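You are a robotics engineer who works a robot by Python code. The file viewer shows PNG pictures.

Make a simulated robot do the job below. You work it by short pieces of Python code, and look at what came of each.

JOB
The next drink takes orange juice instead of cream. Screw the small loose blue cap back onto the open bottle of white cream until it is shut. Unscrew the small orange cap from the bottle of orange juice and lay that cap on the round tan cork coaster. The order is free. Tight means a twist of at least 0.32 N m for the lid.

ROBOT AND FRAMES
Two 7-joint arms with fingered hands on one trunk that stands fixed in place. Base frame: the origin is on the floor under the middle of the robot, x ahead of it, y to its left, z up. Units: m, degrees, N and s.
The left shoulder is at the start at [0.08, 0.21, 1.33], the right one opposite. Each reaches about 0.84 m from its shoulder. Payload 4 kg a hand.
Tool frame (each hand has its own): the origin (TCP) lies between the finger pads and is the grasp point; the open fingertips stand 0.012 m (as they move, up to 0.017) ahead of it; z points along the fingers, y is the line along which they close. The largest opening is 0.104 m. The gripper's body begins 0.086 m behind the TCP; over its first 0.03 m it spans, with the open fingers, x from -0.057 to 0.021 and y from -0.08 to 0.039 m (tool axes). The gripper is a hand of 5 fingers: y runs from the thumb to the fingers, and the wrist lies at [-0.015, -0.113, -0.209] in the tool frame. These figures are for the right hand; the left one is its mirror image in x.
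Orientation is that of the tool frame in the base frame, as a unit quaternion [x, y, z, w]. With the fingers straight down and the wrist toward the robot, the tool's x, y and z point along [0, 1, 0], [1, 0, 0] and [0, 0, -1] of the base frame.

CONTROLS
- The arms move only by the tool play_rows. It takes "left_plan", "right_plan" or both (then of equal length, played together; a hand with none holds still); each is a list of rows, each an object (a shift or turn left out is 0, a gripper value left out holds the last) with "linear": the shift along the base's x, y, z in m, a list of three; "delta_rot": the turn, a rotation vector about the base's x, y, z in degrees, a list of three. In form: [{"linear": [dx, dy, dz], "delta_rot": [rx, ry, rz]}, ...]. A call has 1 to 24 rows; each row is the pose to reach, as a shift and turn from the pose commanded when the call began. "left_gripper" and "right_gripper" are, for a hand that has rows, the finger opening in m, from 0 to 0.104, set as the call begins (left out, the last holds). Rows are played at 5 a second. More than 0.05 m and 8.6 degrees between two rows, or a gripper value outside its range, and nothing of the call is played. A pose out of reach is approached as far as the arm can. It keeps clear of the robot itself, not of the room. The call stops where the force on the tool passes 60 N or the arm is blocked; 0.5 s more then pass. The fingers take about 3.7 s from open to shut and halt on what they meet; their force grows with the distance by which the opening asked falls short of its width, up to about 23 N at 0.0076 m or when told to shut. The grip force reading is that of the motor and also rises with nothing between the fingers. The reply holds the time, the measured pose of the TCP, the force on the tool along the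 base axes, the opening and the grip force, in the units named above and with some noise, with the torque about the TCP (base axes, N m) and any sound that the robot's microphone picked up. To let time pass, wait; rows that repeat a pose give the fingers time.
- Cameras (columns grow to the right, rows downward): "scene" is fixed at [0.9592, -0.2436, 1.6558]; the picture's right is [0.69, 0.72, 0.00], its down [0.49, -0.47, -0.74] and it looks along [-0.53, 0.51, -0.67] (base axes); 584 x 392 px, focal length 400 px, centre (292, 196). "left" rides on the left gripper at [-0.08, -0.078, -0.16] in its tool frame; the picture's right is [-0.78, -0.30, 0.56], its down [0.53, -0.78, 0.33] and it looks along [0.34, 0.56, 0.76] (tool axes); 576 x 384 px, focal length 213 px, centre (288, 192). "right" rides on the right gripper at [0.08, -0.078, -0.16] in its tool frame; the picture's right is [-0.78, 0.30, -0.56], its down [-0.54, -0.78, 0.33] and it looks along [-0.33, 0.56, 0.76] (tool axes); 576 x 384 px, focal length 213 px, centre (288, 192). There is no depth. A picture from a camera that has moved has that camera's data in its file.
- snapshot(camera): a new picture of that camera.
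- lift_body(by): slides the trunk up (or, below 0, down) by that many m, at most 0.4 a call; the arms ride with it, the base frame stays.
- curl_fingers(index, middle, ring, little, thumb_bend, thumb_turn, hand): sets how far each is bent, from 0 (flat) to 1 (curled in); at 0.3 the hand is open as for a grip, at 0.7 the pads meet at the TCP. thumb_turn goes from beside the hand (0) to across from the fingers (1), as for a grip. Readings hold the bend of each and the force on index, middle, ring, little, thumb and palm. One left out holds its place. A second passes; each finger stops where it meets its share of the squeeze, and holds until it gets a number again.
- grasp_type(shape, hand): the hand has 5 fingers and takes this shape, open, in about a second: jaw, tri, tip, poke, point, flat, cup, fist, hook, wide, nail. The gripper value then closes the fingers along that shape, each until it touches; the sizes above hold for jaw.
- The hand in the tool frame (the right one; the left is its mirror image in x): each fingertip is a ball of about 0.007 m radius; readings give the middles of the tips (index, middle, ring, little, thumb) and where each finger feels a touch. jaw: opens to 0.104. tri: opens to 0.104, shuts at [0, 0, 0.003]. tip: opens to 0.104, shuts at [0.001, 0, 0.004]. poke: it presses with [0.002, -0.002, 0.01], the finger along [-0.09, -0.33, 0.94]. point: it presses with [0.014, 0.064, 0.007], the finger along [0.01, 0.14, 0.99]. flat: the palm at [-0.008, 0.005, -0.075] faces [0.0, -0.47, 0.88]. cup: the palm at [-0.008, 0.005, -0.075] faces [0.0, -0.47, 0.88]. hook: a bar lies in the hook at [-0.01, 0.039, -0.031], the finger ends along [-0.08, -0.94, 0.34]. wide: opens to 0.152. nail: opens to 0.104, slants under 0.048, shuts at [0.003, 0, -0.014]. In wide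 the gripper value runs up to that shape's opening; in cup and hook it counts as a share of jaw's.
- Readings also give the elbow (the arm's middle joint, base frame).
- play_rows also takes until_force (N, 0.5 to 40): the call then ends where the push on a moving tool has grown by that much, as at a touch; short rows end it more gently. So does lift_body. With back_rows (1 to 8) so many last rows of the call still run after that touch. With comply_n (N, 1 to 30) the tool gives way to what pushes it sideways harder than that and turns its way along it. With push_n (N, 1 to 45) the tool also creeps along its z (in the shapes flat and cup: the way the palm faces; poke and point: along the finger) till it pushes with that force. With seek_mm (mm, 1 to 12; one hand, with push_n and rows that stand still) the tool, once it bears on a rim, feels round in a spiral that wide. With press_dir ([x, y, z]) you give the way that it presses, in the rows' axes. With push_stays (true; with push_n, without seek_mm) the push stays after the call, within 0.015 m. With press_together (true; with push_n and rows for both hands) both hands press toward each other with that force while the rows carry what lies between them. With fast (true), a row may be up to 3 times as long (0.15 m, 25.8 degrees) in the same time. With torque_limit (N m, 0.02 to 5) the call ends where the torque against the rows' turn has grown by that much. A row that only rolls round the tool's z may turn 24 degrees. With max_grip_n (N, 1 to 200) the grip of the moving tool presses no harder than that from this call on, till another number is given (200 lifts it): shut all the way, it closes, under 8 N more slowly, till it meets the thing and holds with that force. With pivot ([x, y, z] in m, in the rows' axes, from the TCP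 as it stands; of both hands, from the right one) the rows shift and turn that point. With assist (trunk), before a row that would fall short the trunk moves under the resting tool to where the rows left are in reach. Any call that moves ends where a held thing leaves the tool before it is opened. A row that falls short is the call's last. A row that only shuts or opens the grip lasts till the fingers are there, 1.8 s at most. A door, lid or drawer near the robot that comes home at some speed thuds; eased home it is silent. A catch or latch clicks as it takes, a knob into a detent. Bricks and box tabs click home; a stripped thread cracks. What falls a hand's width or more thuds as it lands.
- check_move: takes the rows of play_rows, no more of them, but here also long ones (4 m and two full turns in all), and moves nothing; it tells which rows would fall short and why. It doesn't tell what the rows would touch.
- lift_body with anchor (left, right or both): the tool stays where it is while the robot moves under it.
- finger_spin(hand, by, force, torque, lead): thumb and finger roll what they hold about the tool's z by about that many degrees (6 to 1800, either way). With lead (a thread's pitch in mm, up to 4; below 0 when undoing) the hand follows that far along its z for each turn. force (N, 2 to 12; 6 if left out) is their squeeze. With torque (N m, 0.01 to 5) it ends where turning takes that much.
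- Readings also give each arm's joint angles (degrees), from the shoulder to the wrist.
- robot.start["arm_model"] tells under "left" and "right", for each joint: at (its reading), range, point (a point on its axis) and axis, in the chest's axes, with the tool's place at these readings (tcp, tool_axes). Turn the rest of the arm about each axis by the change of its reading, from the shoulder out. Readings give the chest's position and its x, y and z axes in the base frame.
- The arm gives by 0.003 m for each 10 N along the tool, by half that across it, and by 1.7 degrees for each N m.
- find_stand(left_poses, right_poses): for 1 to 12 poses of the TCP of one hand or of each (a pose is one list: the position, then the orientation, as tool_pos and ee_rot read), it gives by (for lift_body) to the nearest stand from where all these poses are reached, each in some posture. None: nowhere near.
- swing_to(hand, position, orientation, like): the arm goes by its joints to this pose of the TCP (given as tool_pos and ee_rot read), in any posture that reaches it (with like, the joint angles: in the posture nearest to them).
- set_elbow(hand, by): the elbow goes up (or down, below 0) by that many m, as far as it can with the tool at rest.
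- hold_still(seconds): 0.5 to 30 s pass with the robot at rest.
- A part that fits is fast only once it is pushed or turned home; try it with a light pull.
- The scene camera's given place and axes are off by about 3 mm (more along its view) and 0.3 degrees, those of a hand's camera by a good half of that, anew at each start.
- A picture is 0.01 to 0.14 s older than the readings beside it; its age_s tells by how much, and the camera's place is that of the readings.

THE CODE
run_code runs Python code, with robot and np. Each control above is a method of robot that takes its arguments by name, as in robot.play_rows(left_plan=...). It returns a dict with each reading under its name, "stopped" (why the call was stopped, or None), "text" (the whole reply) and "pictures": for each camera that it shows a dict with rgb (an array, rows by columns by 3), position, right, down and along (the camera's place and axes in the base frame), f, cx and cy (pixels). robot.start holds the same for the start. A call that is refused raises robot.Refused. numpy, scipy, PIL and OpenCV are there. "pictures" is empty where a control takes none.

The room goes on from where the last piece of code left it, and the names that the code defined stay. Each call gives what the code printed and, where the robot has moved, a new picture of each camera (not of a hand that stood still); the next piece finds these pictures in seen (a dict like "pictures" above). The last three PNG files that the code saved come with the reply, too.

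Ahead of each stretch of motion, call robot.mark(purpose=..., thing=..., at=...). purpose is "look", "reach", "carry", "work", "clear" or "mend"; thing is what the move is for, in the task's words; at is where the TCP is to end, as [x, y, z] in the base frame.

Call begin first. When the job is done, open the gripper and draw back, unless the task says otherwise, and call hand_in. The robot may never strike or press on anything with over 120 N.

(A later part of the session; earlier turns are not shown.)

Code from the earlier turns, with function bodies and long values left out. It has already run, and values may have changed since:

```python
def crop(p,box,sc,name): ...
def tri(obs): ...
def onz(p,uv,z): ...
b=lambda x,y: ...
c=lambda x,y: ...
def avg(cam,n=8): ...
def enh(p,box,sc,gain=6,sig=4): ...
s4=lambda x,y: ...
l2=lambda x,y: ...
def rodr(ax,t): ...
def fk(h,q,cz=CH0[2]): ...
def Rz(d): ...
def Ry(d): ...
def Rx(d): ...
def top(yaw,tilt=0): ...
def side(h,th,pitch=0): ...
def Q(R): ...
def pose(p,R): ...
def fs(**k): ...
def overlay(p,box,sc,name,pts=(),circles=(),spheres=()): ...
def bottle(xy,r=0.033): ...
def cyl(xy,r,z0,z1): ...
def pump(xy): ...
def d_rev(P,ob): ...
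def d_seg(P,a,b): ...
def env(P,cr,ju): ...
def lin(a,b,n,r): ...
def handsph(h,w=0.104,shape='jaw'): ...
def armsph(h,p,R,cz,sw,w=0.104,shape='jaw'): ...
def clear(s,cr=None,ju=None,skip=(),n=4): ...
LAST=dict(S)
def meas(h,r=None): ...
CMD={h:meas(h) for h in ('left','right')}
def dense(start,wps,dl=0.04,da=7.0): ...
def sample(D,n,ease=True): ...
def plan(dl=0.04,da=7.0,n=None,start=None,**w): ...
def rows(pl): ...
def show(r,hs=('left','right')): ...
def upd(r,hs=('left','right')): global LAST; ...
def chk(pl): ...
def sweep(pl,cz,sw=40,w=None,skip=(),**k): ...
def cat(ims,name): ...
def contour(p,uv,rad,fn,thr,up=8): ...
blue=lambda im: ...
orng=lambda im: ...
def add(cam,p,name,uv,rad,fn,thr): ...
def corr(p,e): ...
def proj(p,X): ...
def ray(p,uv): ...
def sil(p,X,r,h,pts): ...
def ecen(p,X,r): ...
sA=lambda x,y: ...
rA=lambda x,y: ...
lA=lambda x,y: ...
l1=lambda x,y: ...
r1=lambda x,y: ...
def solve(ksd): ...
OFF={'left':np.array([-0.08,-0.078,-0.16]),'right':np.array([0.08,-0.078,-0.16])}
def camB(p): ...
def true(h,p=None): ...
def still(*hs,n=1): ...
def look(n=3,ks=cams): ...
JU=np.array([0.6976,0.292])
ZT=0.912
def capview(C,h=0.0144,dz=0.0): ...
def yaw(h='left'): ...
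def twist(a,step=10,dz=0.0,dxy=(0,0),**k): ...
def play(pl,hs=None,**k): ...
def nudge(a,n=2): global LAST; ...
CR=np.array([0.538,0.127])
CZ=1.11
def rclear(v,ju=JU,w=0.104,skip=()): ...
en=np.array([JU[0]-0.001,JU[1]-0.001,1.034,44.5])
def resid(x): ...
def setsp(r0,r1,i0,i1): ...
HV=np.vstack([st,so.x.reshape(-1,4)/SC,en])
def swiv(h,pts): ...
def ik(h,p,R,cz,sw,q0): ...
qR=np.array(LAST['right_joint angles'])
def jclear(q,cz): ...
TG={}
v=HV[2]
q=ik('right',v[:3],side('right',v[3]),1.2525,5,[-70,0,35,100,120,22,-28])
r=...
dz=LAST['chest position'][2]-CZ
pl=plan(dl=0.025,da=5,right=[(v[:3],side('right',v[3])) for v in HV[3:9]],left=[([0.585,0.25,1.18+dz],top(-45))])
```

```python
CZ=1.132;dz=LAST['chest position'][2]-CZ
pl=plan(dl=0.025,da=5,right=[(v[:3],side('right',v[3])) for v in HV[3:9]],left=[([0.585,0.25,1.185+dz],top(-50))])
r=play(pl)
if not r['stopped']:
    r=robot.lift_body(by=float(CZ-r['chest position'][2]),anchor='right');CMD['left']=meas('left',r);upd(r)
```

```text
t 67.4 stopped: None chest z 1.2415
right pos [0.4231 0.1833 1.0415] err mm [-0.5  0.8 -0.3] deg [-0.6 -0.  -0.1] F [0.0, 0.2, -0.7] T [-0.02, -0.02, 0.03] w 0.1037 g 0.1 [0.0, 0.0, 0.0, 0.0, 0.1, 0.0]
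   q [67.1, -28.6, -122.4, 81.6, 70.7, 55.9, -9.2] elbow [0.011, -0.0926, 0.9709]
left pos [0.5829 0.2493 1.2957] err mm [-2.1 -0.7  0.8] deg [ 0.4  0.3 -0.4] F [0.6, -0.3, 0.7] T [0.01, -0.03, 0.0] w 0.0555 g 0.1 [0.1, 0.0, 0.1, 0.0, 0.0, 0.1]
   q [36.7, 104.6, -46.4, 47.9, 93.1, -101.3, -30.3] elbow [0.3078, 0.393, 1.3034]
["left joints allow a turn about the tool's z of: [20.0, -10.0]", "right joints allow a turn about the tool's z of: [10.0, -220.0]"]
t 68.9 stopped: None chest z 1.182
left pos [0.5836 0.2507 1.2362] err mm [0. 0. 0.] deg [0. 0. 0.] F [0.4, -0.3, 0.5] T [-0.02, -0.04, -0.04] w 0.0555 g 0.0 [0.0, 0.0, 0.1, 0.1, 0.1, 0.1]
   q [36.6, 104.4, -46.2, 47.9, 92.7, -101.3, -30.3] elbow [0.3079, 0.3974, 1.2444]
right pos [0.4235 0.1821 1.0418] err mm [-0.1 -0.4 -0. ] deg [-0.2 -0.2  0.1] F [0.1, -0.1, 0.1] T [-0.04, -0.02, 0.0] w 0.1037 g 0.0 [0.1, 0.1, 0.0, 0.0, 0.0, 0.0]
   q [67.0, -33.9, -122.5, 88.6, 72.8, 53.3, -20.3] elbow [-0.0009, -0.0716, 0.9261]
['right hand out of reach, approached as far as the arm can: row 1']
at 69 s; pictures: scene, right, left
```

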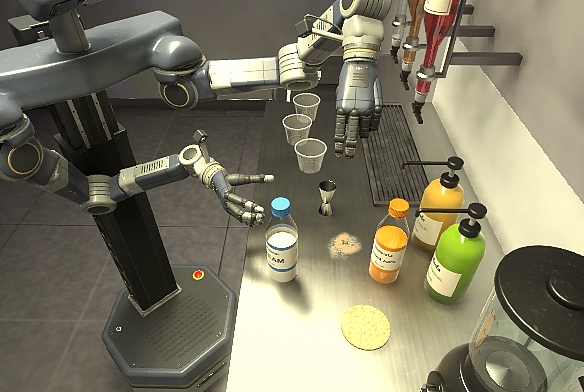

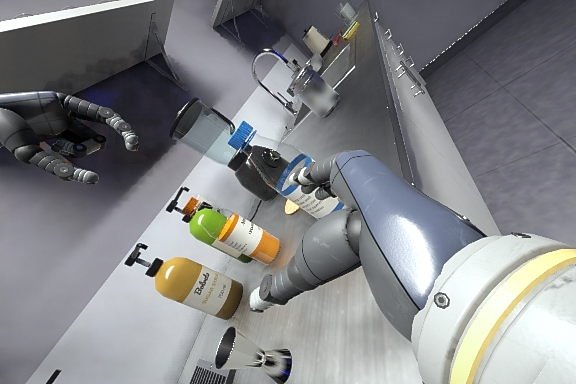

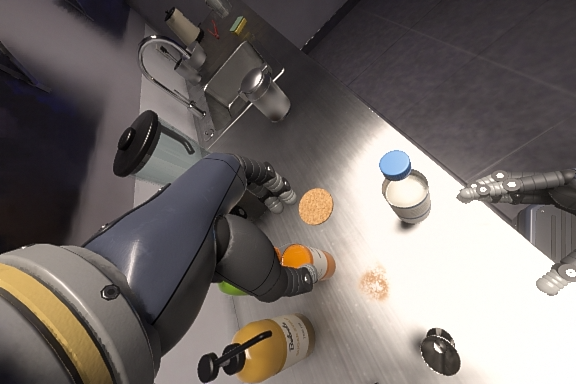

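```python
cz=LAST['chest position'][2];d_=cz-CZ
chk({'right':[(v[:3],side('right',v[3])) for v in HV[9:]]})
chk({'right':[(v[:3]+[0,0,d_],side('right',v[3])) for v in HV[9:]]})
qR=np.array(LAST['right_joint angles'])
for i in (7,8,9,10,11):
  for sw in (15,30):
    for up in (0,d_):
        v=HV[i];q=ik('right',v[:3]+[0,0,up],side('right',v[3]),cz,sw,[-55,27,-21,95,108,75,-30])
        o=[jclear(qR+(q-qR)*t,cz) for t in np.linspace(0,1,21)]
        print(i,sw,round(up,2),np.round(q),sorted(x[2][0] for x in o)[0],sorted(x[2][1] for x in o)[0],'mid',o[7][0],o[14][0])
```

```text
13 rows; ['right hand would fall short: row 10, 11, 12, 13 (row 10: joint 1, 2 at its end (1 is at the shoulder); short by 0.024 m and 1.0 degrees; the last pose is in reach with the trunk moved by -0.05 m; with assist the robot looks for a place from which the rows are in reach)']
13 rows; ['right hand would fall short: row 10, 11, 12, 13 (row 10: joint 1, 2 at its end (1 is at the shoulder); short by 0.024 m and 1.0 degrees; another posture of the arm reaches the last pose; with assist the robot looks for a place from which the rows are in reach)']
7 15 0 [-41.  22. -39.  95. 108.  82. -22.] (-0.003, 'table') (0.041, 'cream') mid [0.3764 0.1172 0.8928] [0.4216 0.0975 0.9308]
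7 15 0.05 [-46.  27. -33.  99. 110.  84. -31.] (-0.0, 'table') (0.048, 'table') mid [0.3858 0.1052 0.8982] [0.4362 0.0924 0.9647]
7 30 0 [-25.  31. -63.  95. 118.  92. -18.] (-0.003, 'table') (0.042, 'cream') mid [0.3792 0.1183 0.8985] [0.4213 0.0964 0.9285]
7 30 0.05 [-30.  35. -57.  99. 120.  94. -26.] (-0.002, 'table') (0.049, 'table') mid [0.3889 0.1048 0.903 ] [0.4367 0.0886 0.9597]
8 15 0 [-49.  26. -33.  88. 107.  85. -20.] (-0.009, 'table') (0.032, 'table') mid [0.3761 0.1139 0.875 ] [0.433  0.103  0.9243]
8 15 0.05 [-52.  31. -29.  92. 109.  86. -29.] (-0.008, 'table') (0.041, 'table') mid [0.3863 0.1039 0.8832] [0.4465 0.1004 0.9598]
8 30 0 [-34.  34. -56.  88. 117.  94. -16.] (-0.009, 'table') (0.029, 'cream') mid [0.3765 0.1168 0.8789] [0.4301 0.1018 0.9173]
8 30 0.05 [-37.  38. -52.  92. 119.  96. -24.] (-0.006, 'table') (0.041, 'cream') mid [0.3871 0.1048 0.8857] [0.4452 0.0965 0.9505]
9 15 0 [-54.  31. -28.  81. 106.  86. -18.] (-0.009, 'table') (0.017, 'cream') mid [0.379  0.1108 0.8583] [0.449  0.1084 0.918 ]
9 15 0.05 [-56.  35. -26.  85. 108.  87. -26.] (-0.009, 'table') (0.033, 'cream') mid [0.3894 0.1022 0.868 ] [0.4613 0.1075 0.9541]
9 30 0 [-41.  37. -51.  81. 118.  95. -14.] (-0.009, 'table') (0.02, 'cream') mid [0.3767 0.1151 0.8598] [0.444  0.1071 0.9067]
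9 30 0.05 [-43.  41. -47.  85. 119.  96. -22.] (-0.009, 'table') (0.026, 'cream') mid [0.3878 0.1045 0.8683] [0.4584 0.1037 0.9411]
10 15 0 [-57.  36. -25.  73. 106.  85. -16.] (-0.012, 'table') (0.01, 'cream') mid [0.384  0.1075 0.8421] [0.4686 0.1126 0.9116]
10 15 0.05 [-58.  39. -23.  77. 107.  86. -24.] (-0.009, 'table') (0.019, 'cream') mid [0.3944 0.1    0.8528] [0.4798 0.1128 0.9477]
10 30 0 [-46.  41. -46.  73. 118.  94. -12.] (-0.015, 'table') (0.001, 'cream') mid [0.3791 0.1131 0.8414] [0.4618 0.1115 0.8967]
10 30 0.05 [-46.  45. -44.  77. 119.  95. -20.] (-0.009, 'table') (0.016, 'table') mid [0.3904 0.1036 0.851 ] [0.4754 0.1095 0.9316]
11 15 0 [-59.  40. -22.  66. 106.  84. -13.] (-0.015, 'table') (-0.004, 'cream') mid [0.3902 0.1039 0.8261] [0.4907 0.1151 0.9049]
11 15 0.05 [-59.  44. -21.  70. 107.  85. -21.] (-0.015, 'table') (0.011, 'cream') mid [0.4004 0.0973 0.8374] [0.5007 0.1162 0.9408]
11 30 0 [-49.  44. -43.  66. 118.  92. -10.] (-0.015, 'table') (-0.006, 'cream') mid [0.3828 0.1108 0.8233] [0.4822 0.1146 0.8872]
11 30 0.05 [-49.  48. -41.  70. 120.  93. -17.] (-0.015, 'table') (0.008, 'table') mid [0.3943 0.1021 0.8339] [0.4949 0.1136 0.9222]
at 69 s; pictures: scene
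```

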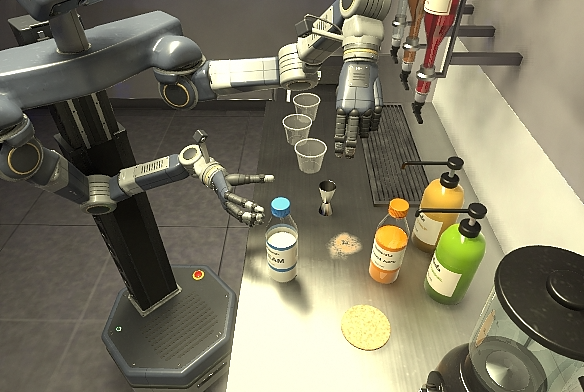

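```python
res_=[]
for xy in ((0.42,0.16),(0.41,0.14),(0.40,0.17),(0.43,0.115)):
  for th in (45,52,60):
    for z in (1.045,1.07,1.09):
      for sw in (0,8):
        R=side('right',th);q=ik('right',np.array([*xy,z]),R,cz,sw,[-58,12,-5,108,112,60,-35])
        if q[1]<4 or q[0]>-10: continue
        o=[jclear(qR+(q-qR)*t,cz) for t in np.linspace(0,1,11)];P_=np.array([x[0] for x in o])
        res_.append((round(float(np.linalg.norm(np.diff(P_,axis=0),axis=1).sum()),3),xy,th,z,sw,np.round(q).tolist(),sorted(x[2][0] for x in o)[0],round(float(P_[:,2].min()),3)))
for x in sorted(res_)[:25]: print(x)
```

```text
(0.287, (0.41, 0.14), 60, 1.07, 8, [-14.0, 9.0, -50.0, 115.0, 125.0, 53.0, -40.0], (-0.001, 'table'), 0.933)
(0.292, (0.41, 0.14), 52, 1.045, 8, [-24.0, 10.0, -47.0, 109.0, 112.0, 62.0, -29.0], (0.006, 'table'), 0.921)
(0.299, (0.4, 0.17), 60, 1.045, 8, [-25.0, 10.0, -45.0, 108.0, 118.0, 54.0, -32.0], (-0.004, 'table'), 0.914)
(0.305, (0.42, 0.16), 60, 1.045, 8, [-20.0, 10.0, -45.0, 108.0, 121.0, 50.0, -34.0], (-0.007, 'table'), 0.912)
(0.307, (0.43, 0.115), 52, 1.07, 8, [-19.0, 10.0, -46.0, 114.0, 119.0, 59.0, -37.0], (0.006, 'table'), 0.93)
(0.314, (0.43, 0.115), 45, 1.045, 8, [-27.0, 11.0, -42.0, 108.0, 110.0, 66.0, -28.0], (0.008, 'table'), 0.917)
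(0.317, (0.43, 0.115), 60, 1.09, 8, [-11.0, 10.0, -47.0, 119.0, 135.0, 51.0, -49.0], (-0.001, 'table'), 0.932)
(0.329, (0.41, 0.14), 52, 1.07, 8, [-33.0, 12.0, -38.0, 111.0, 115.0, 64.0, -35.0], (0.008, 'table'), 0.919)
(0.329, (0.41, 0.14), 60, 1.09, 8, [-24.0, 11.0, -40.0, 117.0, 128.0, 55.0, -45.0], (0.005, 'table'), 0.926)
(0.337, (0.4, 0.17), 60, 1.07, 8, [-33.0, 12.0, -36.0, 111.0, 121.0, 56.0, -38.0], (0.002, 'table'), 0.912)
(0.338, (0.41, 0.14), 45, 1.045, 8, [-40.0, 13.0, -34.0, 104.0, 107.0, 71.0, -26.0], (0.004, 'table'), 0.906)
(0.343, (0.43, 0.115), 52, 1.09, 8, [-27.0, 12.0, -37.0, 116.0, 122.0, 61.0, -41.0], (0.01, 'table'), 0.924)
(0.344, (0.4, 0.17), 52, 1.045, 8, [-42.0, 13.0, -33.0, 104.0, 110.0, 65.0, -28.0], (-0.001, 'table'), 0.901)
(0.344, (0.42, 0.16), 60, 1.07, 8, [-29.0, 12.0, -36.0, 111.0, 125.0, 53.0, -40.0], (-0.001, 'table'), 0.91)
(0.344, (0.43, 0.115), 45, 1.07, 8, [-34.0, 13.0, -35.0, 110.0, 112.0, 68.0, -33.0], (0.006, 'table'), 0.916)
(0.345, (0.42, 0.16), 52, 1.045, 8, [-37.0, 13.0, -34.0, 104.0, 113.0, 61.0, -29.0], (-0.002, 'table'), 0.901)
(0.356, (0.41, 0.14), 52, 1.09, 8, [-38.0, 14.0, -32.0, 113.0, 118.0, 65.0, -39.0], (0.006, 'table'), 0.917)
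(0.362, (0.41, 0.14), 45, 1.07, 8, [-45.0, 15.0, -29.0, 107.0, 109.0, 72.0, -32.0], (0.005, 'table'), 0.908)
(0.366, (0.4, 0.17), 60, 1.09, 8, [-38.0, 15.0, -31.0, 112.0, 124.0, 59.0, -42.0], (0.0, 'table'), 0.91)
(0.368, (0.4, 0.17), 52, 1.07, 8, [-46.0, 16.0, -28.0, 106.0, 113.0, 67.0, -33.0], (0.0, 'table'), 0.903)
(0.368, (0.43, 0.115), 45, 1.09, 8, [-39.0, 15.0, -30.0, 112.0, 114.0, 69.0, -37.0], (0.006, 'table'), 0.916)
(0.371, (0.42, 0.16), 52, 1.07, 8, [-41.0, 15.0, -29.0, 107.0, 115.0, 63.0, -34.0], (-0.002, 'table'), 0.902)
(0.373, (0.42, 0.16), 60, 1.09, 8, [-34.0, 15.0, -31.0, 112.0, 128.0, 55.0, -44.0], (-0.002, 'table'), 0.907)
(0.378, (0.4, 0.17), 45, 1.045, 8, [-52.0, 17.0, -26.0, 99.0, 105.0, 74.0, -25.0], (0.003, 'table'), 0.89)
(0.378, (0.42, 0.16), 45, 1.045, 8, [-47.0, 16.0, -27.0, 100.0, 107.0, 70.0, -26.0], (0.001, 'table'), 0.891)
at 69 s; pictures: none, as the robot has not moved
```

```python
tp=np.array([0.425,0.12,1.045]);tR=side('right',55)
print(np.round(ik('right',tp,tR,cz,0,[-58,5,0,108,112,60,-35])))
pl=plan(dl=0.025,da=5,right=[(tp,tR)]);chk(pl);sweep(pl,cz,0)
robot.mark(purpose='mend',thing='right elbow, for the reach to the bottle of orange juice',at=[float(x) for x in tp])
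r=play(pl)
qR=np.array(r['right_joint angles']);cz=r['chest position'][2];print(swiv('right',fk('right',qR,cz)[0]))
res_=[]
for v in ([*tp,55],[0.422,0.135,1.045,50],[0.422,0.15,1.045,45]):
    for sw in (0,5,10,20):
        R=side('right',v[3]);q=ik('right',np.array(v[:3]),R,cz,sw,[-40,12,-25,108,112,60,-35])
        o=[jclear(qR+(q-qR)*t,cz) for t in np.linspace(0,1,11)];P_=np.array([x[0] for x in o])
        print(round(float(np.linalg.norm(np.diff(P_,axis=0),axis=1).sum()),3),np.array(v),sw,np.round(q).tolist(),sorted(x[2][0] for x in o)[0],round(float(P_[:,2].min()),3))
```

```text
[-59.   3.  -0. 112. 116.  48. -36.]
5 rows; ['every row is in reach']
0 ('r', [0.424, 0.173, 1.042], 0.386, [(0.032, 'cream'), (0.075, 'table')])
1 ('r', [0.424, 0.156, 1.043], 0.356, [(0.028, 'cream'), (0.076, 'table')])
2 ('r', [0.425, 0.139, 1.044], 0.328, [(0.028, 'cream'), (0.078, 'table')])
3 ('r', [0.425, 0.127, 1.045], 0.31, [(0.03, 'cream'), (0.08, 'table')])
4 ('r', [0.425, 0.12, 1.045], 0.3, [(0.031, 'cream'), (0.081, 'table')])
t 70.3 stopped: None chest z 1.1813
right pos [0.425  0.1197 1.0445] err mm [ 0.  -0.3 -0.5] deg [-0.3 -0.   0.2] F [0.6, 0.4, 0.6] T [-0.01, 0.01, -0.01] w 0.1037 g 0.1 [0.0, 0.1, 0.0, 0.0, 0.0, 0.1]
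   q [52.9, -9.3, -107.2, 113.1, 114.5, 40.0, -42.1] elbow [0.0423, -0.1876, 0.8822]
["right joints allow a turn about the tool's z of: [100.0, -230.0]"]
-10.319786392699424
0.081 [ 0.425  0.12   1.045 55.   ] 0 [-59.0, 3.0, -0.0, 112.0, 116.0, 48.0, -36.0] (0.031, 'cream') 1.009
0.061 [ 0.425  0.12   1.045 55.   ] 5 [-10.0, 5.0, -52.0, 112.0, 117.0, 51.0, -34.0] (0.031, 'cream') 1.018
0.057 [ 0.425  0.12   1.045 55.   ] 10 [6.0, 9.0, -70.0, 112.0, 119.0, 55.0, -31.0] (0.031, 'cream') 1.019
0.064 [ 0.425  0.12   1.045 55.   ] 20 [14.0, 17.0, -84.0, 112.0, 122.0, 62.0, -26.0] (0.031, 'cream') 1.016
0.101 [ 0.422  0.135  1.045 50.   ] 0 [-65.0, 8.0, -0.0, 108.0, 109.0, 56.0, -31.0] (0.03, 'cream') 1.002
0.097 [ 0.422  0.135  1.045 50.   ] 5 [-39.0, 9.0, -29.0, 108.0, 111.0, 60.0, -30.0] (0.031, 'cream') 1.002
0.095 [ 0.422  0.135  1.045 50.   ] 10 [-21.0, 12.0, -49.0, 108.0, 113.0, 64.0, -28.0] (0.031, 'cream') 1.002
0.1 [ 0.422  0.135  1.045 50.   ] 20 [-6.0, 19.0, -70.0, 108.0, 118.0, 71.0, -24.0] (0.031, 'cream') 0.999
0.132 [ 0.422  0.15   1.045 45.   ] 0 [-69.0, 13.0, -0.0, 102.0, 103.0, 64.0, -28.0] (0.024, 'cream') 0.994
0.131 [ 0.422  0.15   1.045 45.   ] 5 [-52.0, 14.0, -19.0, 102.0, 106.0, 67.0, -27.0] (0.027, 'cream') 0.99
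0.132 [ 0.422  0.15   1.045 45.   ] 10 [-39.0, 16.0, -35.0, 102.0, 109.0, 71.0, -26.0] (0.028, 'cream') 0.988
0.14 [ 0.422  0.15   1.045 45.   ] 20 [-22.0, 21.0, -57.0, 102.0, 114.0, 78.0, -23.0] (0.028, 'table') 0.983
at 70 s; pictures: scene, right
```

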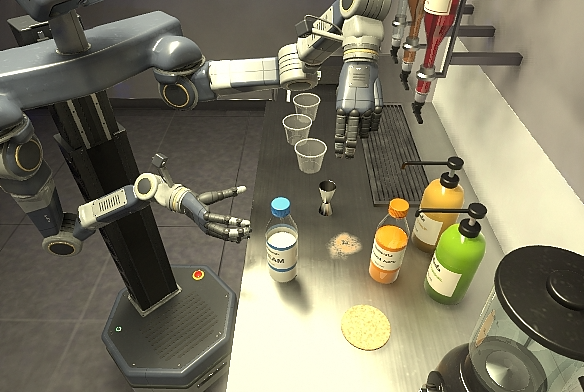

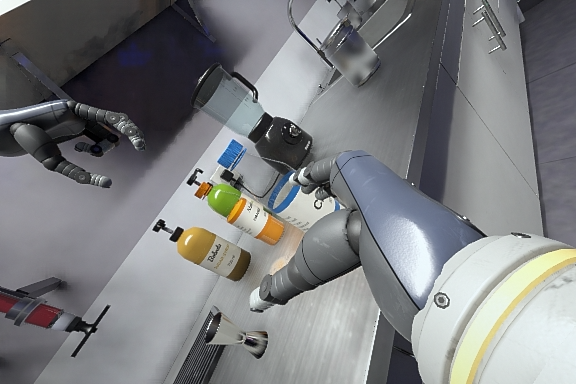

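```python
tp=np.array([0.422,0.135,1.045]);tR=side('right',50)
r=robot.swing_to(hand='right',position=[float(x) for x in tp],orientation=[float(x) for x in Q(tR)],like=[-28.,11.,-41.,108.,112.,62.,-29.])
CMD['right']=(tp,tR);upd(r,('right',))
if r['right_joint angles'][0]<0 and r['right_joint angles'][1]>0:
    r=robot.lift_body(by=float(CZ-r['chest position'][2]),anchor='right');CMD['left']=meas('left',r);upd(r)
    pl=plan(dl=0.025,da=5,right=[(v[:3],side('right',v[3])) for v in HV[7:19]]);chk(pl)
    chk({'right':pl['right']+[(v[:3],side('right',v[3])) for v in HV[19:]]})
    sweep({'right':pl['right'],'left':[CMD['left']]*len(pl['right'])},CZ,15,w={'left':0.056})
```

```text
t 73.3 stopped: None chest z 1.1795
right pos [0.4224 0.1362 1.0433] err mm [ 0.4  1.2 -1.7] deg [-0.3  0.1  0.1] F [-0.1, 0.2, -0.7] T [-0.03, -0.01, -0.01] w 0.1037 g 0.1 [0.1, 0.0, 0.0, 0.1, 0.1, 0.1]
   q [-28.8, 10.2, -40.5, 108.2, 112.1, 62.3, -29.6] elbow [0.1208, -0.2042, 0.8815]
[]
t 74.8 stopped: None chest z 1.1334
left pos [0.5847 0.2508 1.1888] err mm [0. 0. 0.] deg [0. 0. 0.] F [0.3, 0.5, 0.3] T [0.0, -0.02, 0.01] w 0.0555 g 0.0 [0.0, 0.0, 0.0, 0.0, 0.1, 0.0]
   q [36.6, 104.6, -46.3, 47.6, 92.9, -101.3, -30.5] elbow [0.3057, 0.396, 1.1973]
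right pos [0.4211 0.1345 1.0448] err mm [-0.9 -0.5 -0.2] deg [-0.2  0.1  0.2] F [0.0, 0.0, 0.2] T [0.0, -0.01, 0.0] w 0.1037 g 0.2 [0.0, 0.0, 0.1, 0.0, 0.0, 0.0]
   q [-31.3, 17.2, -39.3, 112.7, 119.1, 68.9, -38.6] elbow [0.1474, -0.1816, 0.8414]
[]
15 rows; ['every row is in reach']
18 rows; ['every row is in reach']
0 ('r', [0.422, 0.138, 1.044], 0.311, [(0.033, 'cream'), (0.079, 'table')]) ('l', [0.585, 0.251, 1.189], 0.535, [(0.093, 'juice'), (0.102, 'cream')]) 0.113
1 ('r', [0.422, 0.148, 1.042], 0.336, [(0.034, 'cream'), (0.078, 'table')]) ('l', [0.585, 0.251, 1.189], 0.535, [(0.093, 'juice'), (0.102, 'cream')]) 0.089
2 ('r', [0.422, 0.167, 1.042], 0.368, [(0.035, 'cream'), (0.075, 'table')]) ('l', [0.585, 0.251, 1.189], 0.535, [(0.093, 'juice'), (0.102, 'cream')]) 0.063
3 ('r', [0.426, 0.191, 1.042], 0.398, [(0.035, 'cream'), (0.074, 'table')]) ('l', [0.585, 0.251, 1.189], 0.535, [(0.093, 'juice'), (0.102, 'cream')]) 0.039
4 ('r', [0.436, 0.213, 1.042], 0.427, [(0.035, 'cream'), (0.071, 'table')]) ('l', [0.585, 0.251, 1.189], 0.535, [(0.093, 'juice'), (0.102, 'cream')]) 0.019
5 ('r', [0.45, 0.232, 1.042], 0.453, [(0.037, 'cream'), (0.065, 'jig')]) ('l', [0.585, 0.251, 1.189], 0.535, [(0.093, 'juice'), (0.102, 'cream')]) 0.004
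6 ('r', [0.467, 0.249, 1.042], 0.476, [(0.039, 'cream'), (0.047, 'jig')]) ('l', [0.585, 0.251, 1.189], 0.535, [(0.093, 'juice'), (0.102, 'cream')]) -0.005
7 ('r', [0.486, 0.263, 1.042], 0.498, [(0.037, 'cream'), (0.037, 'jig')]) ('l', [0.585, 0.251, 1.189], 0.535, [(0.093, 'juice'), (0.102, 'cream')]) -0.012
8 ('r', [0.508, 0.274, 1.042], 0.516, [(0.035, 'cream'), (0.035, 'jig')]) ('l', [0.585, 0.251, 1.189], 0.535, [(0.093, 'juice'), (0.102, 'cream')]) -0.011
9 ('r', [0.531, 0.28, 1.041], 0.53, [(0.034, 'cream'), (0.036, 'jig')]) ('l', [0.585, 0.251, 1.189], 0.535, [(0.093, 'juice'), (0.102, 'cream')]) -0.01
10 ('r', [0.555, 0.282, 1.041], 0.54, [(0.037, 'cream'), (0.037, 'jig')]) ('l', [0.585, 0.251, 1.189], 0.535, [(0.093, 'juice'), (0.102, 'cream')]) -0.009
11 ('r', [0.579, 0.281, 1.04], 0.548, [(0.04, 'cream'), (0.046, 'jig')]) ('l', [0.585, 0.251, 1.189], 0.535, [(0.093, 'juice'), (0.102, 'cream')]) 0.001
12 ('r', [0.602, 0.279, 1.04], 0.554, [(0.036, 'cream'), (0.042, 'juice')]) ('l', [0.585, 0.251, 1.189], 0.535, [(0.093, 'juice'), (0.102, 'cream')]) 0.017
13 ('r', [0.62, 0.277, 1.039], 0.559, [(0.031, 'juice'), (0.037, 'cream')]) ('l', [0.585, 0.251, 1.189], 0.535, [(0.093, 'juice'), (0.102, 'cream')]) 0.032
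14 ('r', [0.63, 0.276, 1.039], 0.562, [(0.026, 'juice'), (0.039, 'cream')]) ('l', [0.585, 0.251, 1.189], 0.535, [(0.093, 'juice'), (0.102, 'cream')]) 0.041
at 75 s; pictures: scene, right, left
```

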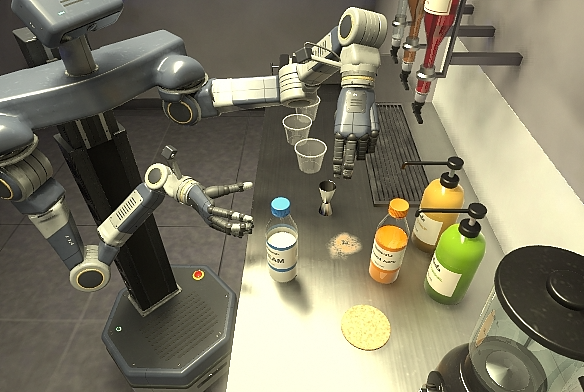

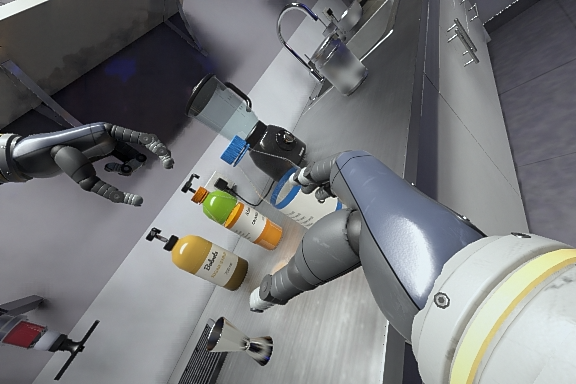

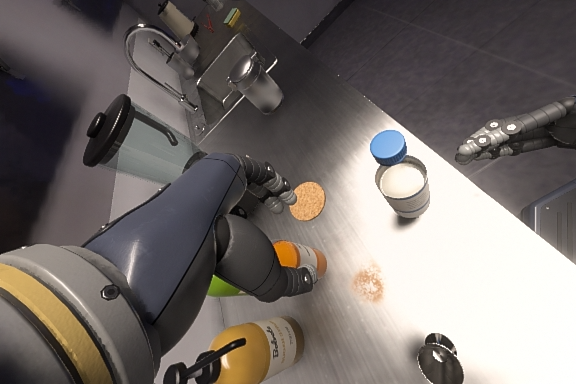

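```python
swL=swiv('left',fk('left',LAST['left_joint angles'],CZ)[0]);print(swL)
def gap(a,b): return float((np.linalg.norm(a[:,None,:3]-b[None,:,:3],axis=2)-a[:,None,3]-b[None,:,3]).min())
sl=armsph('left',*CMD['left'],CZ,swL,0.056,'tri')[0]
g=[round(gap(sl,armsph('right',*x,CZ,10)[0]),3) for x in pl['right']];print(g)
if min(g)>0.025:
    robot.mark(purpose='reach',thing='bottle of orange juice',at=[float(x) for x in en[:3]])
    r=play(pl,hs=('left','right'))
    A15=look()
    cs=[((*JU,ZT),0.034),((*JU,1.034),0.034),((*JU,1.1267),0.018),((*CR,1.1278),0.0175)]
    overlay(A15['scene'],(180,130,480,340),4,'a.png',circles=cs)
    overlay(A15['right'],(130,100,400,340),4,'b.png',circles=cs)
```

```text
53.903142942481296
[0.116, 0.094, 0.072, 0.059, 0.052, 0.048, 0.046, 0.048, 0.054, 0.065, 0.078, 0.091, 0.107, 0.114, 0.106]
t 78.3 stopped: None chest z 1.1326
left pos [0.5849 0.2511 1.1884] err mm [ 0.2  0.3 -0.4] deg [0. 0. 0.] F [-0.1, -0.1, -0.3] T [-0.01, -0.03, -0.01] w 0.0555 g 0.0 [0.0, 0.0, 0.0, 0.0, 0.0, 0.0]
   q [36.6, 104.7, -46.3, 47.7, 92.9, -101.4, -30.3] elbow [0.3057, 0.396, 1.1973]
right pos [0.6299 0.2773 1.038 ] err mm [ 0.1  0.8 -0.5] deg [-0.1  0.1 -0. ] F [-0.4, 0.1, -1.5] T [-0.01, 0.0, 0.0] w 0.1037 g 0.0 [0.1, 0.0, 0.0, 0.0, 0.0, 0.0]
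   q [-46.6, 63.9, -31.1, 34.6, 119.6, 64.9, -4.6] elbow [0.2663, -0.0251, 0.9834]
["right joints allow a turn about the tool's z of: [200.0, -220.0]"]
at 78 s; pictures: scene, right, a.png, b.png
```

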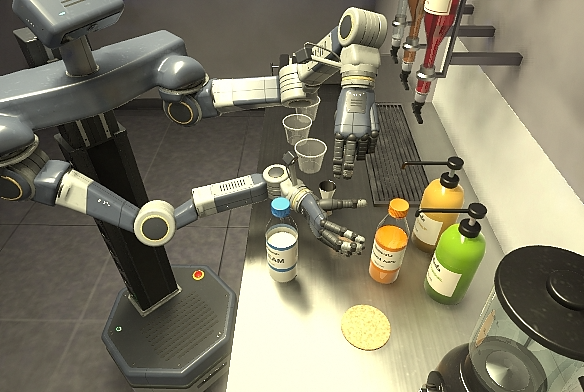

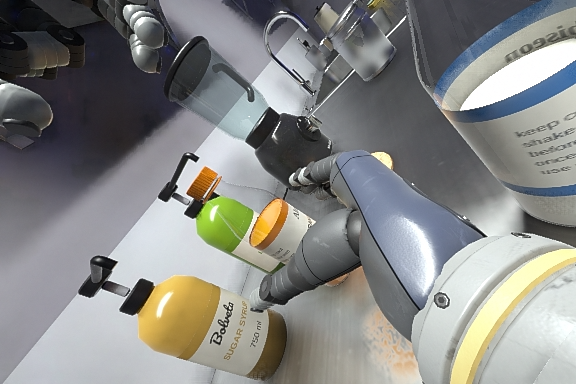

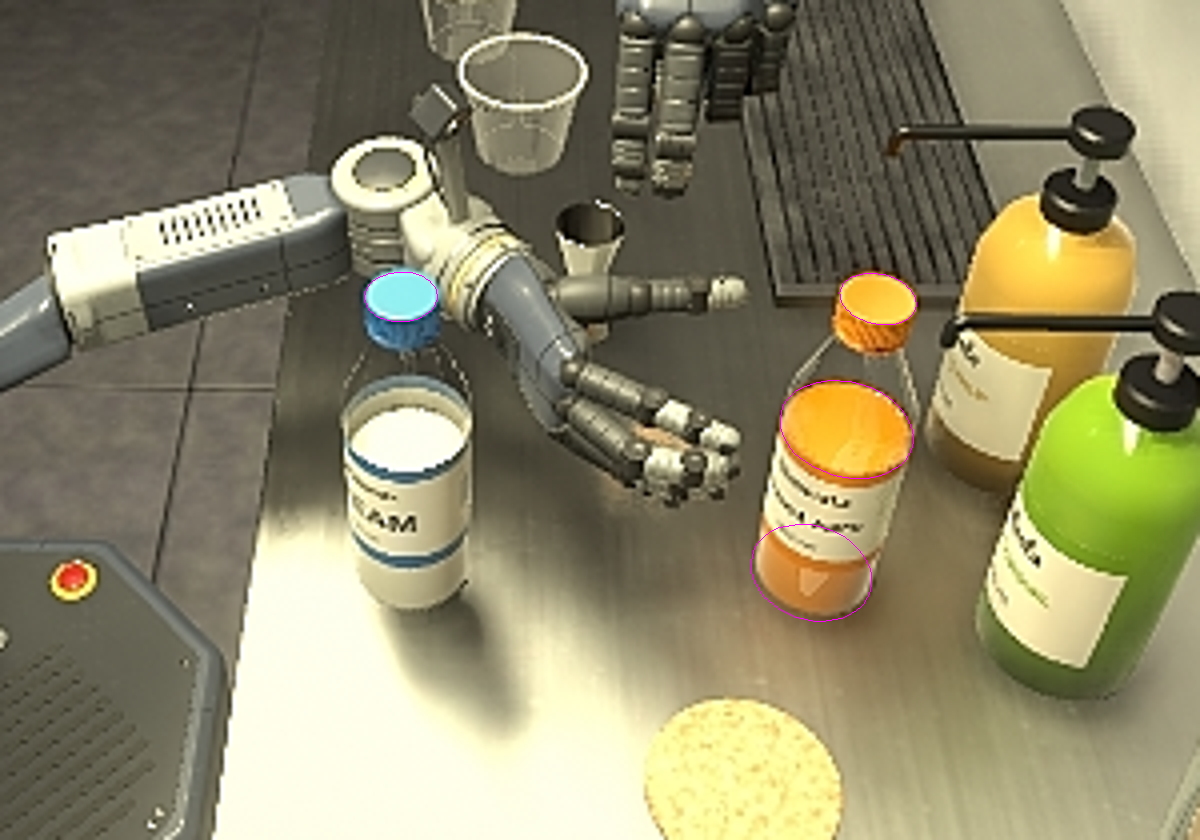

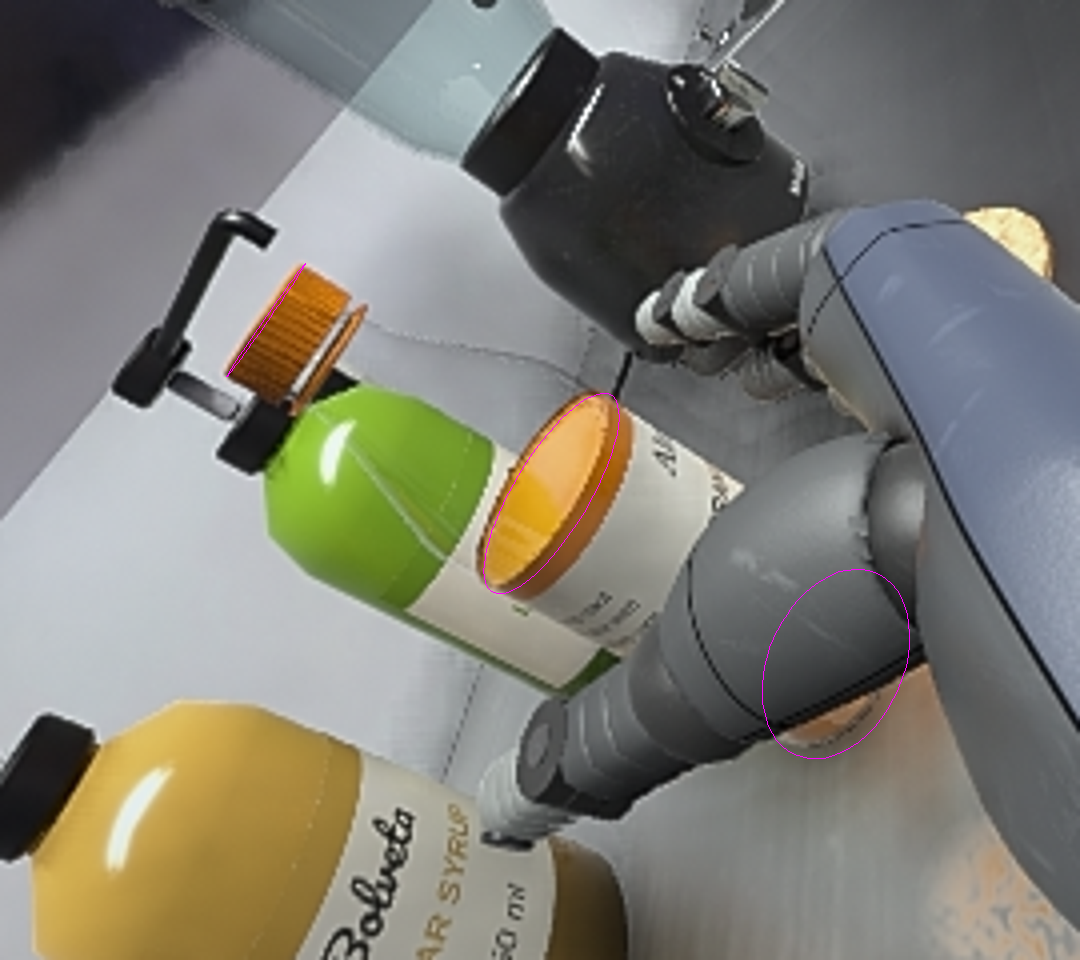

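```python
GJ=np.array([JU[0]-0.0007,JU[1]-0.0007,1.031]);RJ=side('right',45)
pl=plan(dl=0.018,da=3,right=[(v[:3]-[0,0,0.002],side('right',v[3])) for v in HV[19:21]]+[(GJ,RJ)]);chk(pl)
r=play(pl)
if np.linalg.norm(meas('right')[0]-GJ)<0.004:
    r=play(still('right',n=2),right_gripper=0.0,max_grip_n=200)
    print(r['right_fingertips'])
A16=look()
overlay(A16['scene'],(180,130,480,340),4,'a.png',circles=cs)
overlay(A16['right'],(130,100,400,340),4,'b.png',circles=cs)
```

```text
6 rows; ['every row is in reach']
t 80.7 stopped: None chest z 1.1326
right pos [0.6965 0.2912 1.0303] err mm [-0.4 -0.1 -0.7] deg [-0.2  0.2 -0.1] F [-0.3, -0.4, 0.6] T [0.02, -0.02, -0.01] w 0.1037 g 0.1 [0.0, 0.0, 0.1, 0.0, 0.0, 0.0]
   q [-44.3, 72.6, -32.3, 14.8, 115.9, 44.5, 6.7] elbow [0.2856, -0.022, 1.0261]
["right joints allow a turn about the tool's z of: [140.0, -20.0]"]
t 83.5 stopped: None chest z 1.1326
right pos [0.6966 0.2912 1.0313] err mm [-0.3 -0.1  0.3] deg [-0.3  0.1  0. ] F [0.1, -0.1, 0.0] T [-0.09, -0.06, 0.01] w 0.0568 g 23.1 [13.1, 5.5, 2.6, 0.6, 21.2, 0.0]
   q [-44.4, 72.8, -32.4, 14.3, 115.6, 44.3, 7.1] elbow [0.2874, -0.0178, 1.0285]
['left_mean force: [-0.04, 0.29, 0.0]', 'right_mean force: [0.31, -0.25, 0.02]', 'right_touch: [[0.0066, 0.0301, 0.0044], [-0.0107, 0.0299, 0.0029], [-0.0279, 0.0303, -0.0005], [-0.0425, 0.0288, -0.0102], [-0.0006, -0.0343, 0.0041]]', "right joints allow a turn about the tool's z of: [140.0, -20.0]"]
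[[0.0058, 0.0341, 0.0036], [-0.0111, 0.035, 0.0028], [-0.0275, 0.0351, -0.0003], [-0.043, 0.0329, -0.0125], [-0.0002, -0.0374, 0.0037]]
at 84 s; pictures: scene, right, a.png, b.png
```

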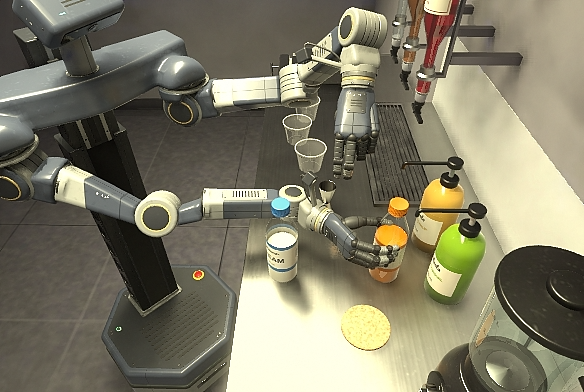

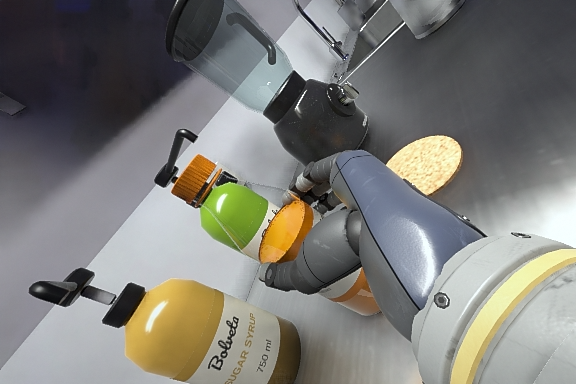

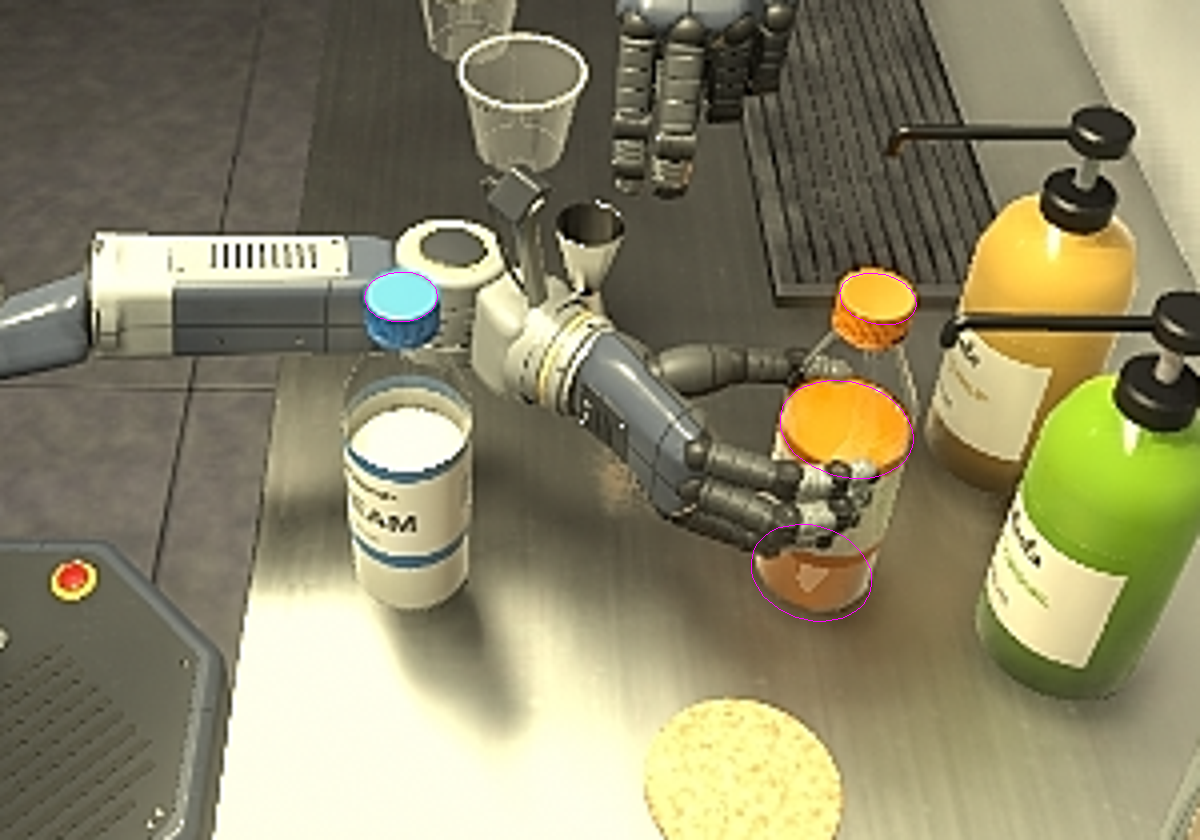

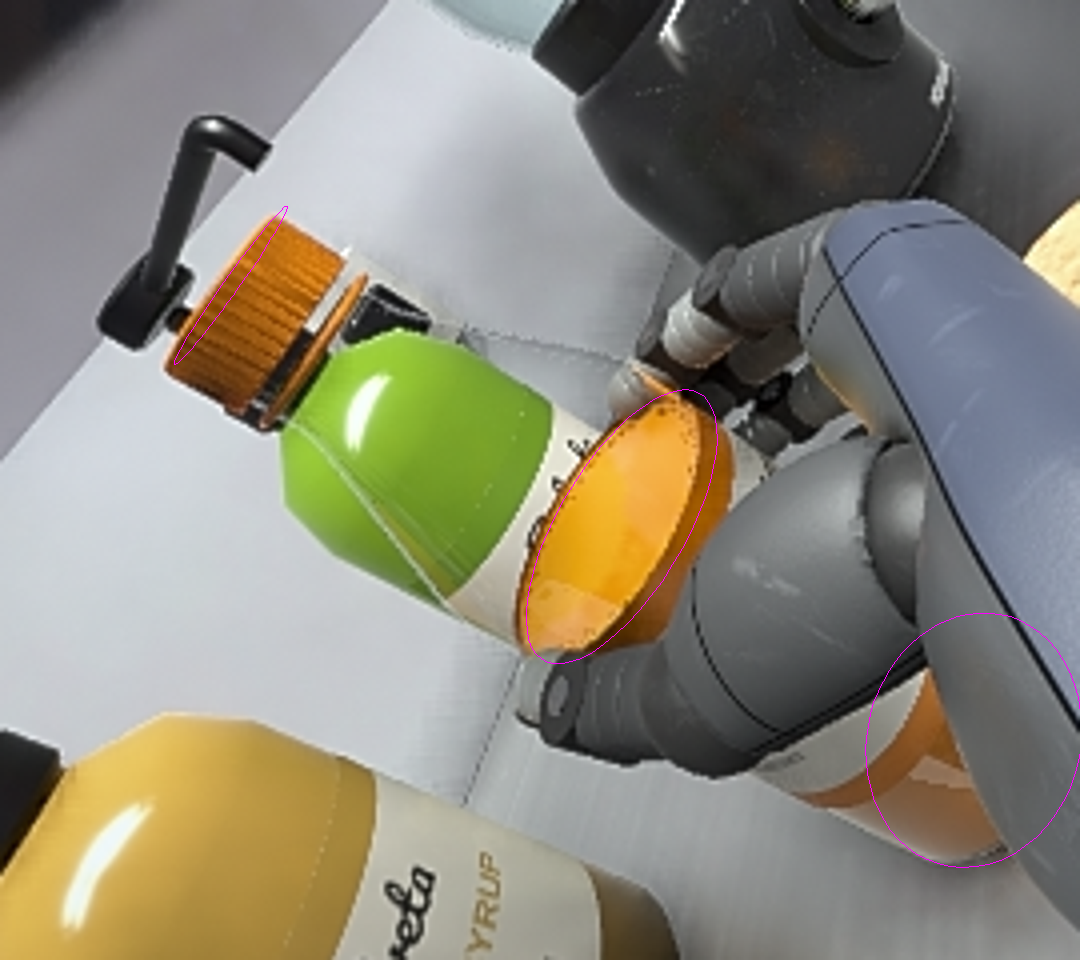

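```python
WJ=np.array([0.632,0.279,1.031]);RW=side('right',39)
pl=plan(dl=0.012,da=3,right=[(GJ+[-0.006,-0.001,0.007],RJ),(WJ+[0.008,0.001,0.008],side('right',39.5)),(WJ+[0,0,0.001],RW)],left=[([0.622,0.275,1.168],top(-54)),([0.63,0.28,1.157],top(-57))])
chk(pl)
robot.mark(purpose='carry',thing='bottle of orange juice',at=[float(x) for x in WJ])
r=play(pl)
if not r['stopped']:
    robot.mark(purpose='work',thing='bottle of orange juice',at=[float(x) for x in WJ])
    r=play(still('right',n=5),push_n=10,press_dir=[0,0,-1],push_stays=True)
    CMD['right']=(meas('right')[0],RW)
A17=look()
J2=np.array([0.631,0.2805])
cs=[((*J2,ZT),0.034),((*J2,1.034),0.034),((*J2,1.1267),0.018),((*CR,1.1278),0.0175)]
overlay(A17['scene'],(280,140,420,280),7,'a.png',circles=cs)
cat([overlay(A17['right'],(130,100,330,300),4,None,circles=cs),overlay(A17['left'],(260,180,380,300),6,None,circles=cs)],'b.png')
```

```text
8 rows; ['every row is in reach']
t 86.4 stopped: None chest z 1.1329
right pos [0.6329 0.2788 1.0322] err mm [ 0.9 -0.2  0.2] deg [-0.1  0.4 -0.2] F [0.5, -0.1, -4.3] T [-0.02, -0.01, 0.0] w 0.0558 g 22.8 [12.7, 5.2, 2.9, 1.0, 22.0, 0.1]
   q [-45.0, 61.9, -30.9, 37.5, 119.8, 61.6, -5.7] elbow [0.2695, -0.0369, 0.9767]
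left pos [0.6292 0.2796 1.1569] err mm [-0.8 -0.4 -0.1] deg [-0.3  0.   0.2] F [-0.5, 0.1, 0.1] T [0.03, -0.01, 0.02] w 0.0555 g 0.1 [0.0, 0.0, 0.1, 0.0, 0.0, 0.0]
   q [30.1, 105.3, -47.6, 27.2, 90.8, -101.1, -50.6] elbow [0.3246, 0.3706, 1.198]
['right_touch: [[0.0056, 0.0303, 0.0042], [-0.011, 0.0292, 0.0043], [-0.028, 0.0296, -0.0006], [-0.0426, 0.0275, -0.0095], [0.0005, -0.0342, 0.0045]]', "left joints allow a turn about the tool's z of: [10.0, -50.0]", "right joints allow a turn about the tool's z of: [200.0, -230.0]"]
t 87.8 stopped: None chest z 1.1334
right pos [0.6318 0.2786 1.0298] err mm [-0.2 -0.4 -2.2] deg [-0.2 -0.5 -0.1] F [1.7, 0.4, 6.3] T [-0.12, -0.09, -0.02] w 0.0559 g 23.2 [13.0, 5.2, 2.8, 1.5, 21.9, 0.0]
   q [-45.1, 61.9, -31.2, 36.4, 118.7, 61.1, -4.3] elbow [0.2669, -0.0368, 0.9779]
['left_mean force: [0.01, -0.25, -0.08]', 'right_mean force: [0.82, 0.29, 3.22]', 'right_still pressing with: 10', 'right_touch: [[0.0055, 0.0303, 0.0035], [-0.0112, 0.0289, 0.0038], [-0.0269, 0.0291, -0.0005], [-0.0433, 0.0273, -0.0103], [0.0014, -0.0344, 0.0043]]', "right joints allow a turn about the tool's z of: [200.0, -230.0]"]
at 88 s; pictures: scene, right, left, a.png, b.png
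```

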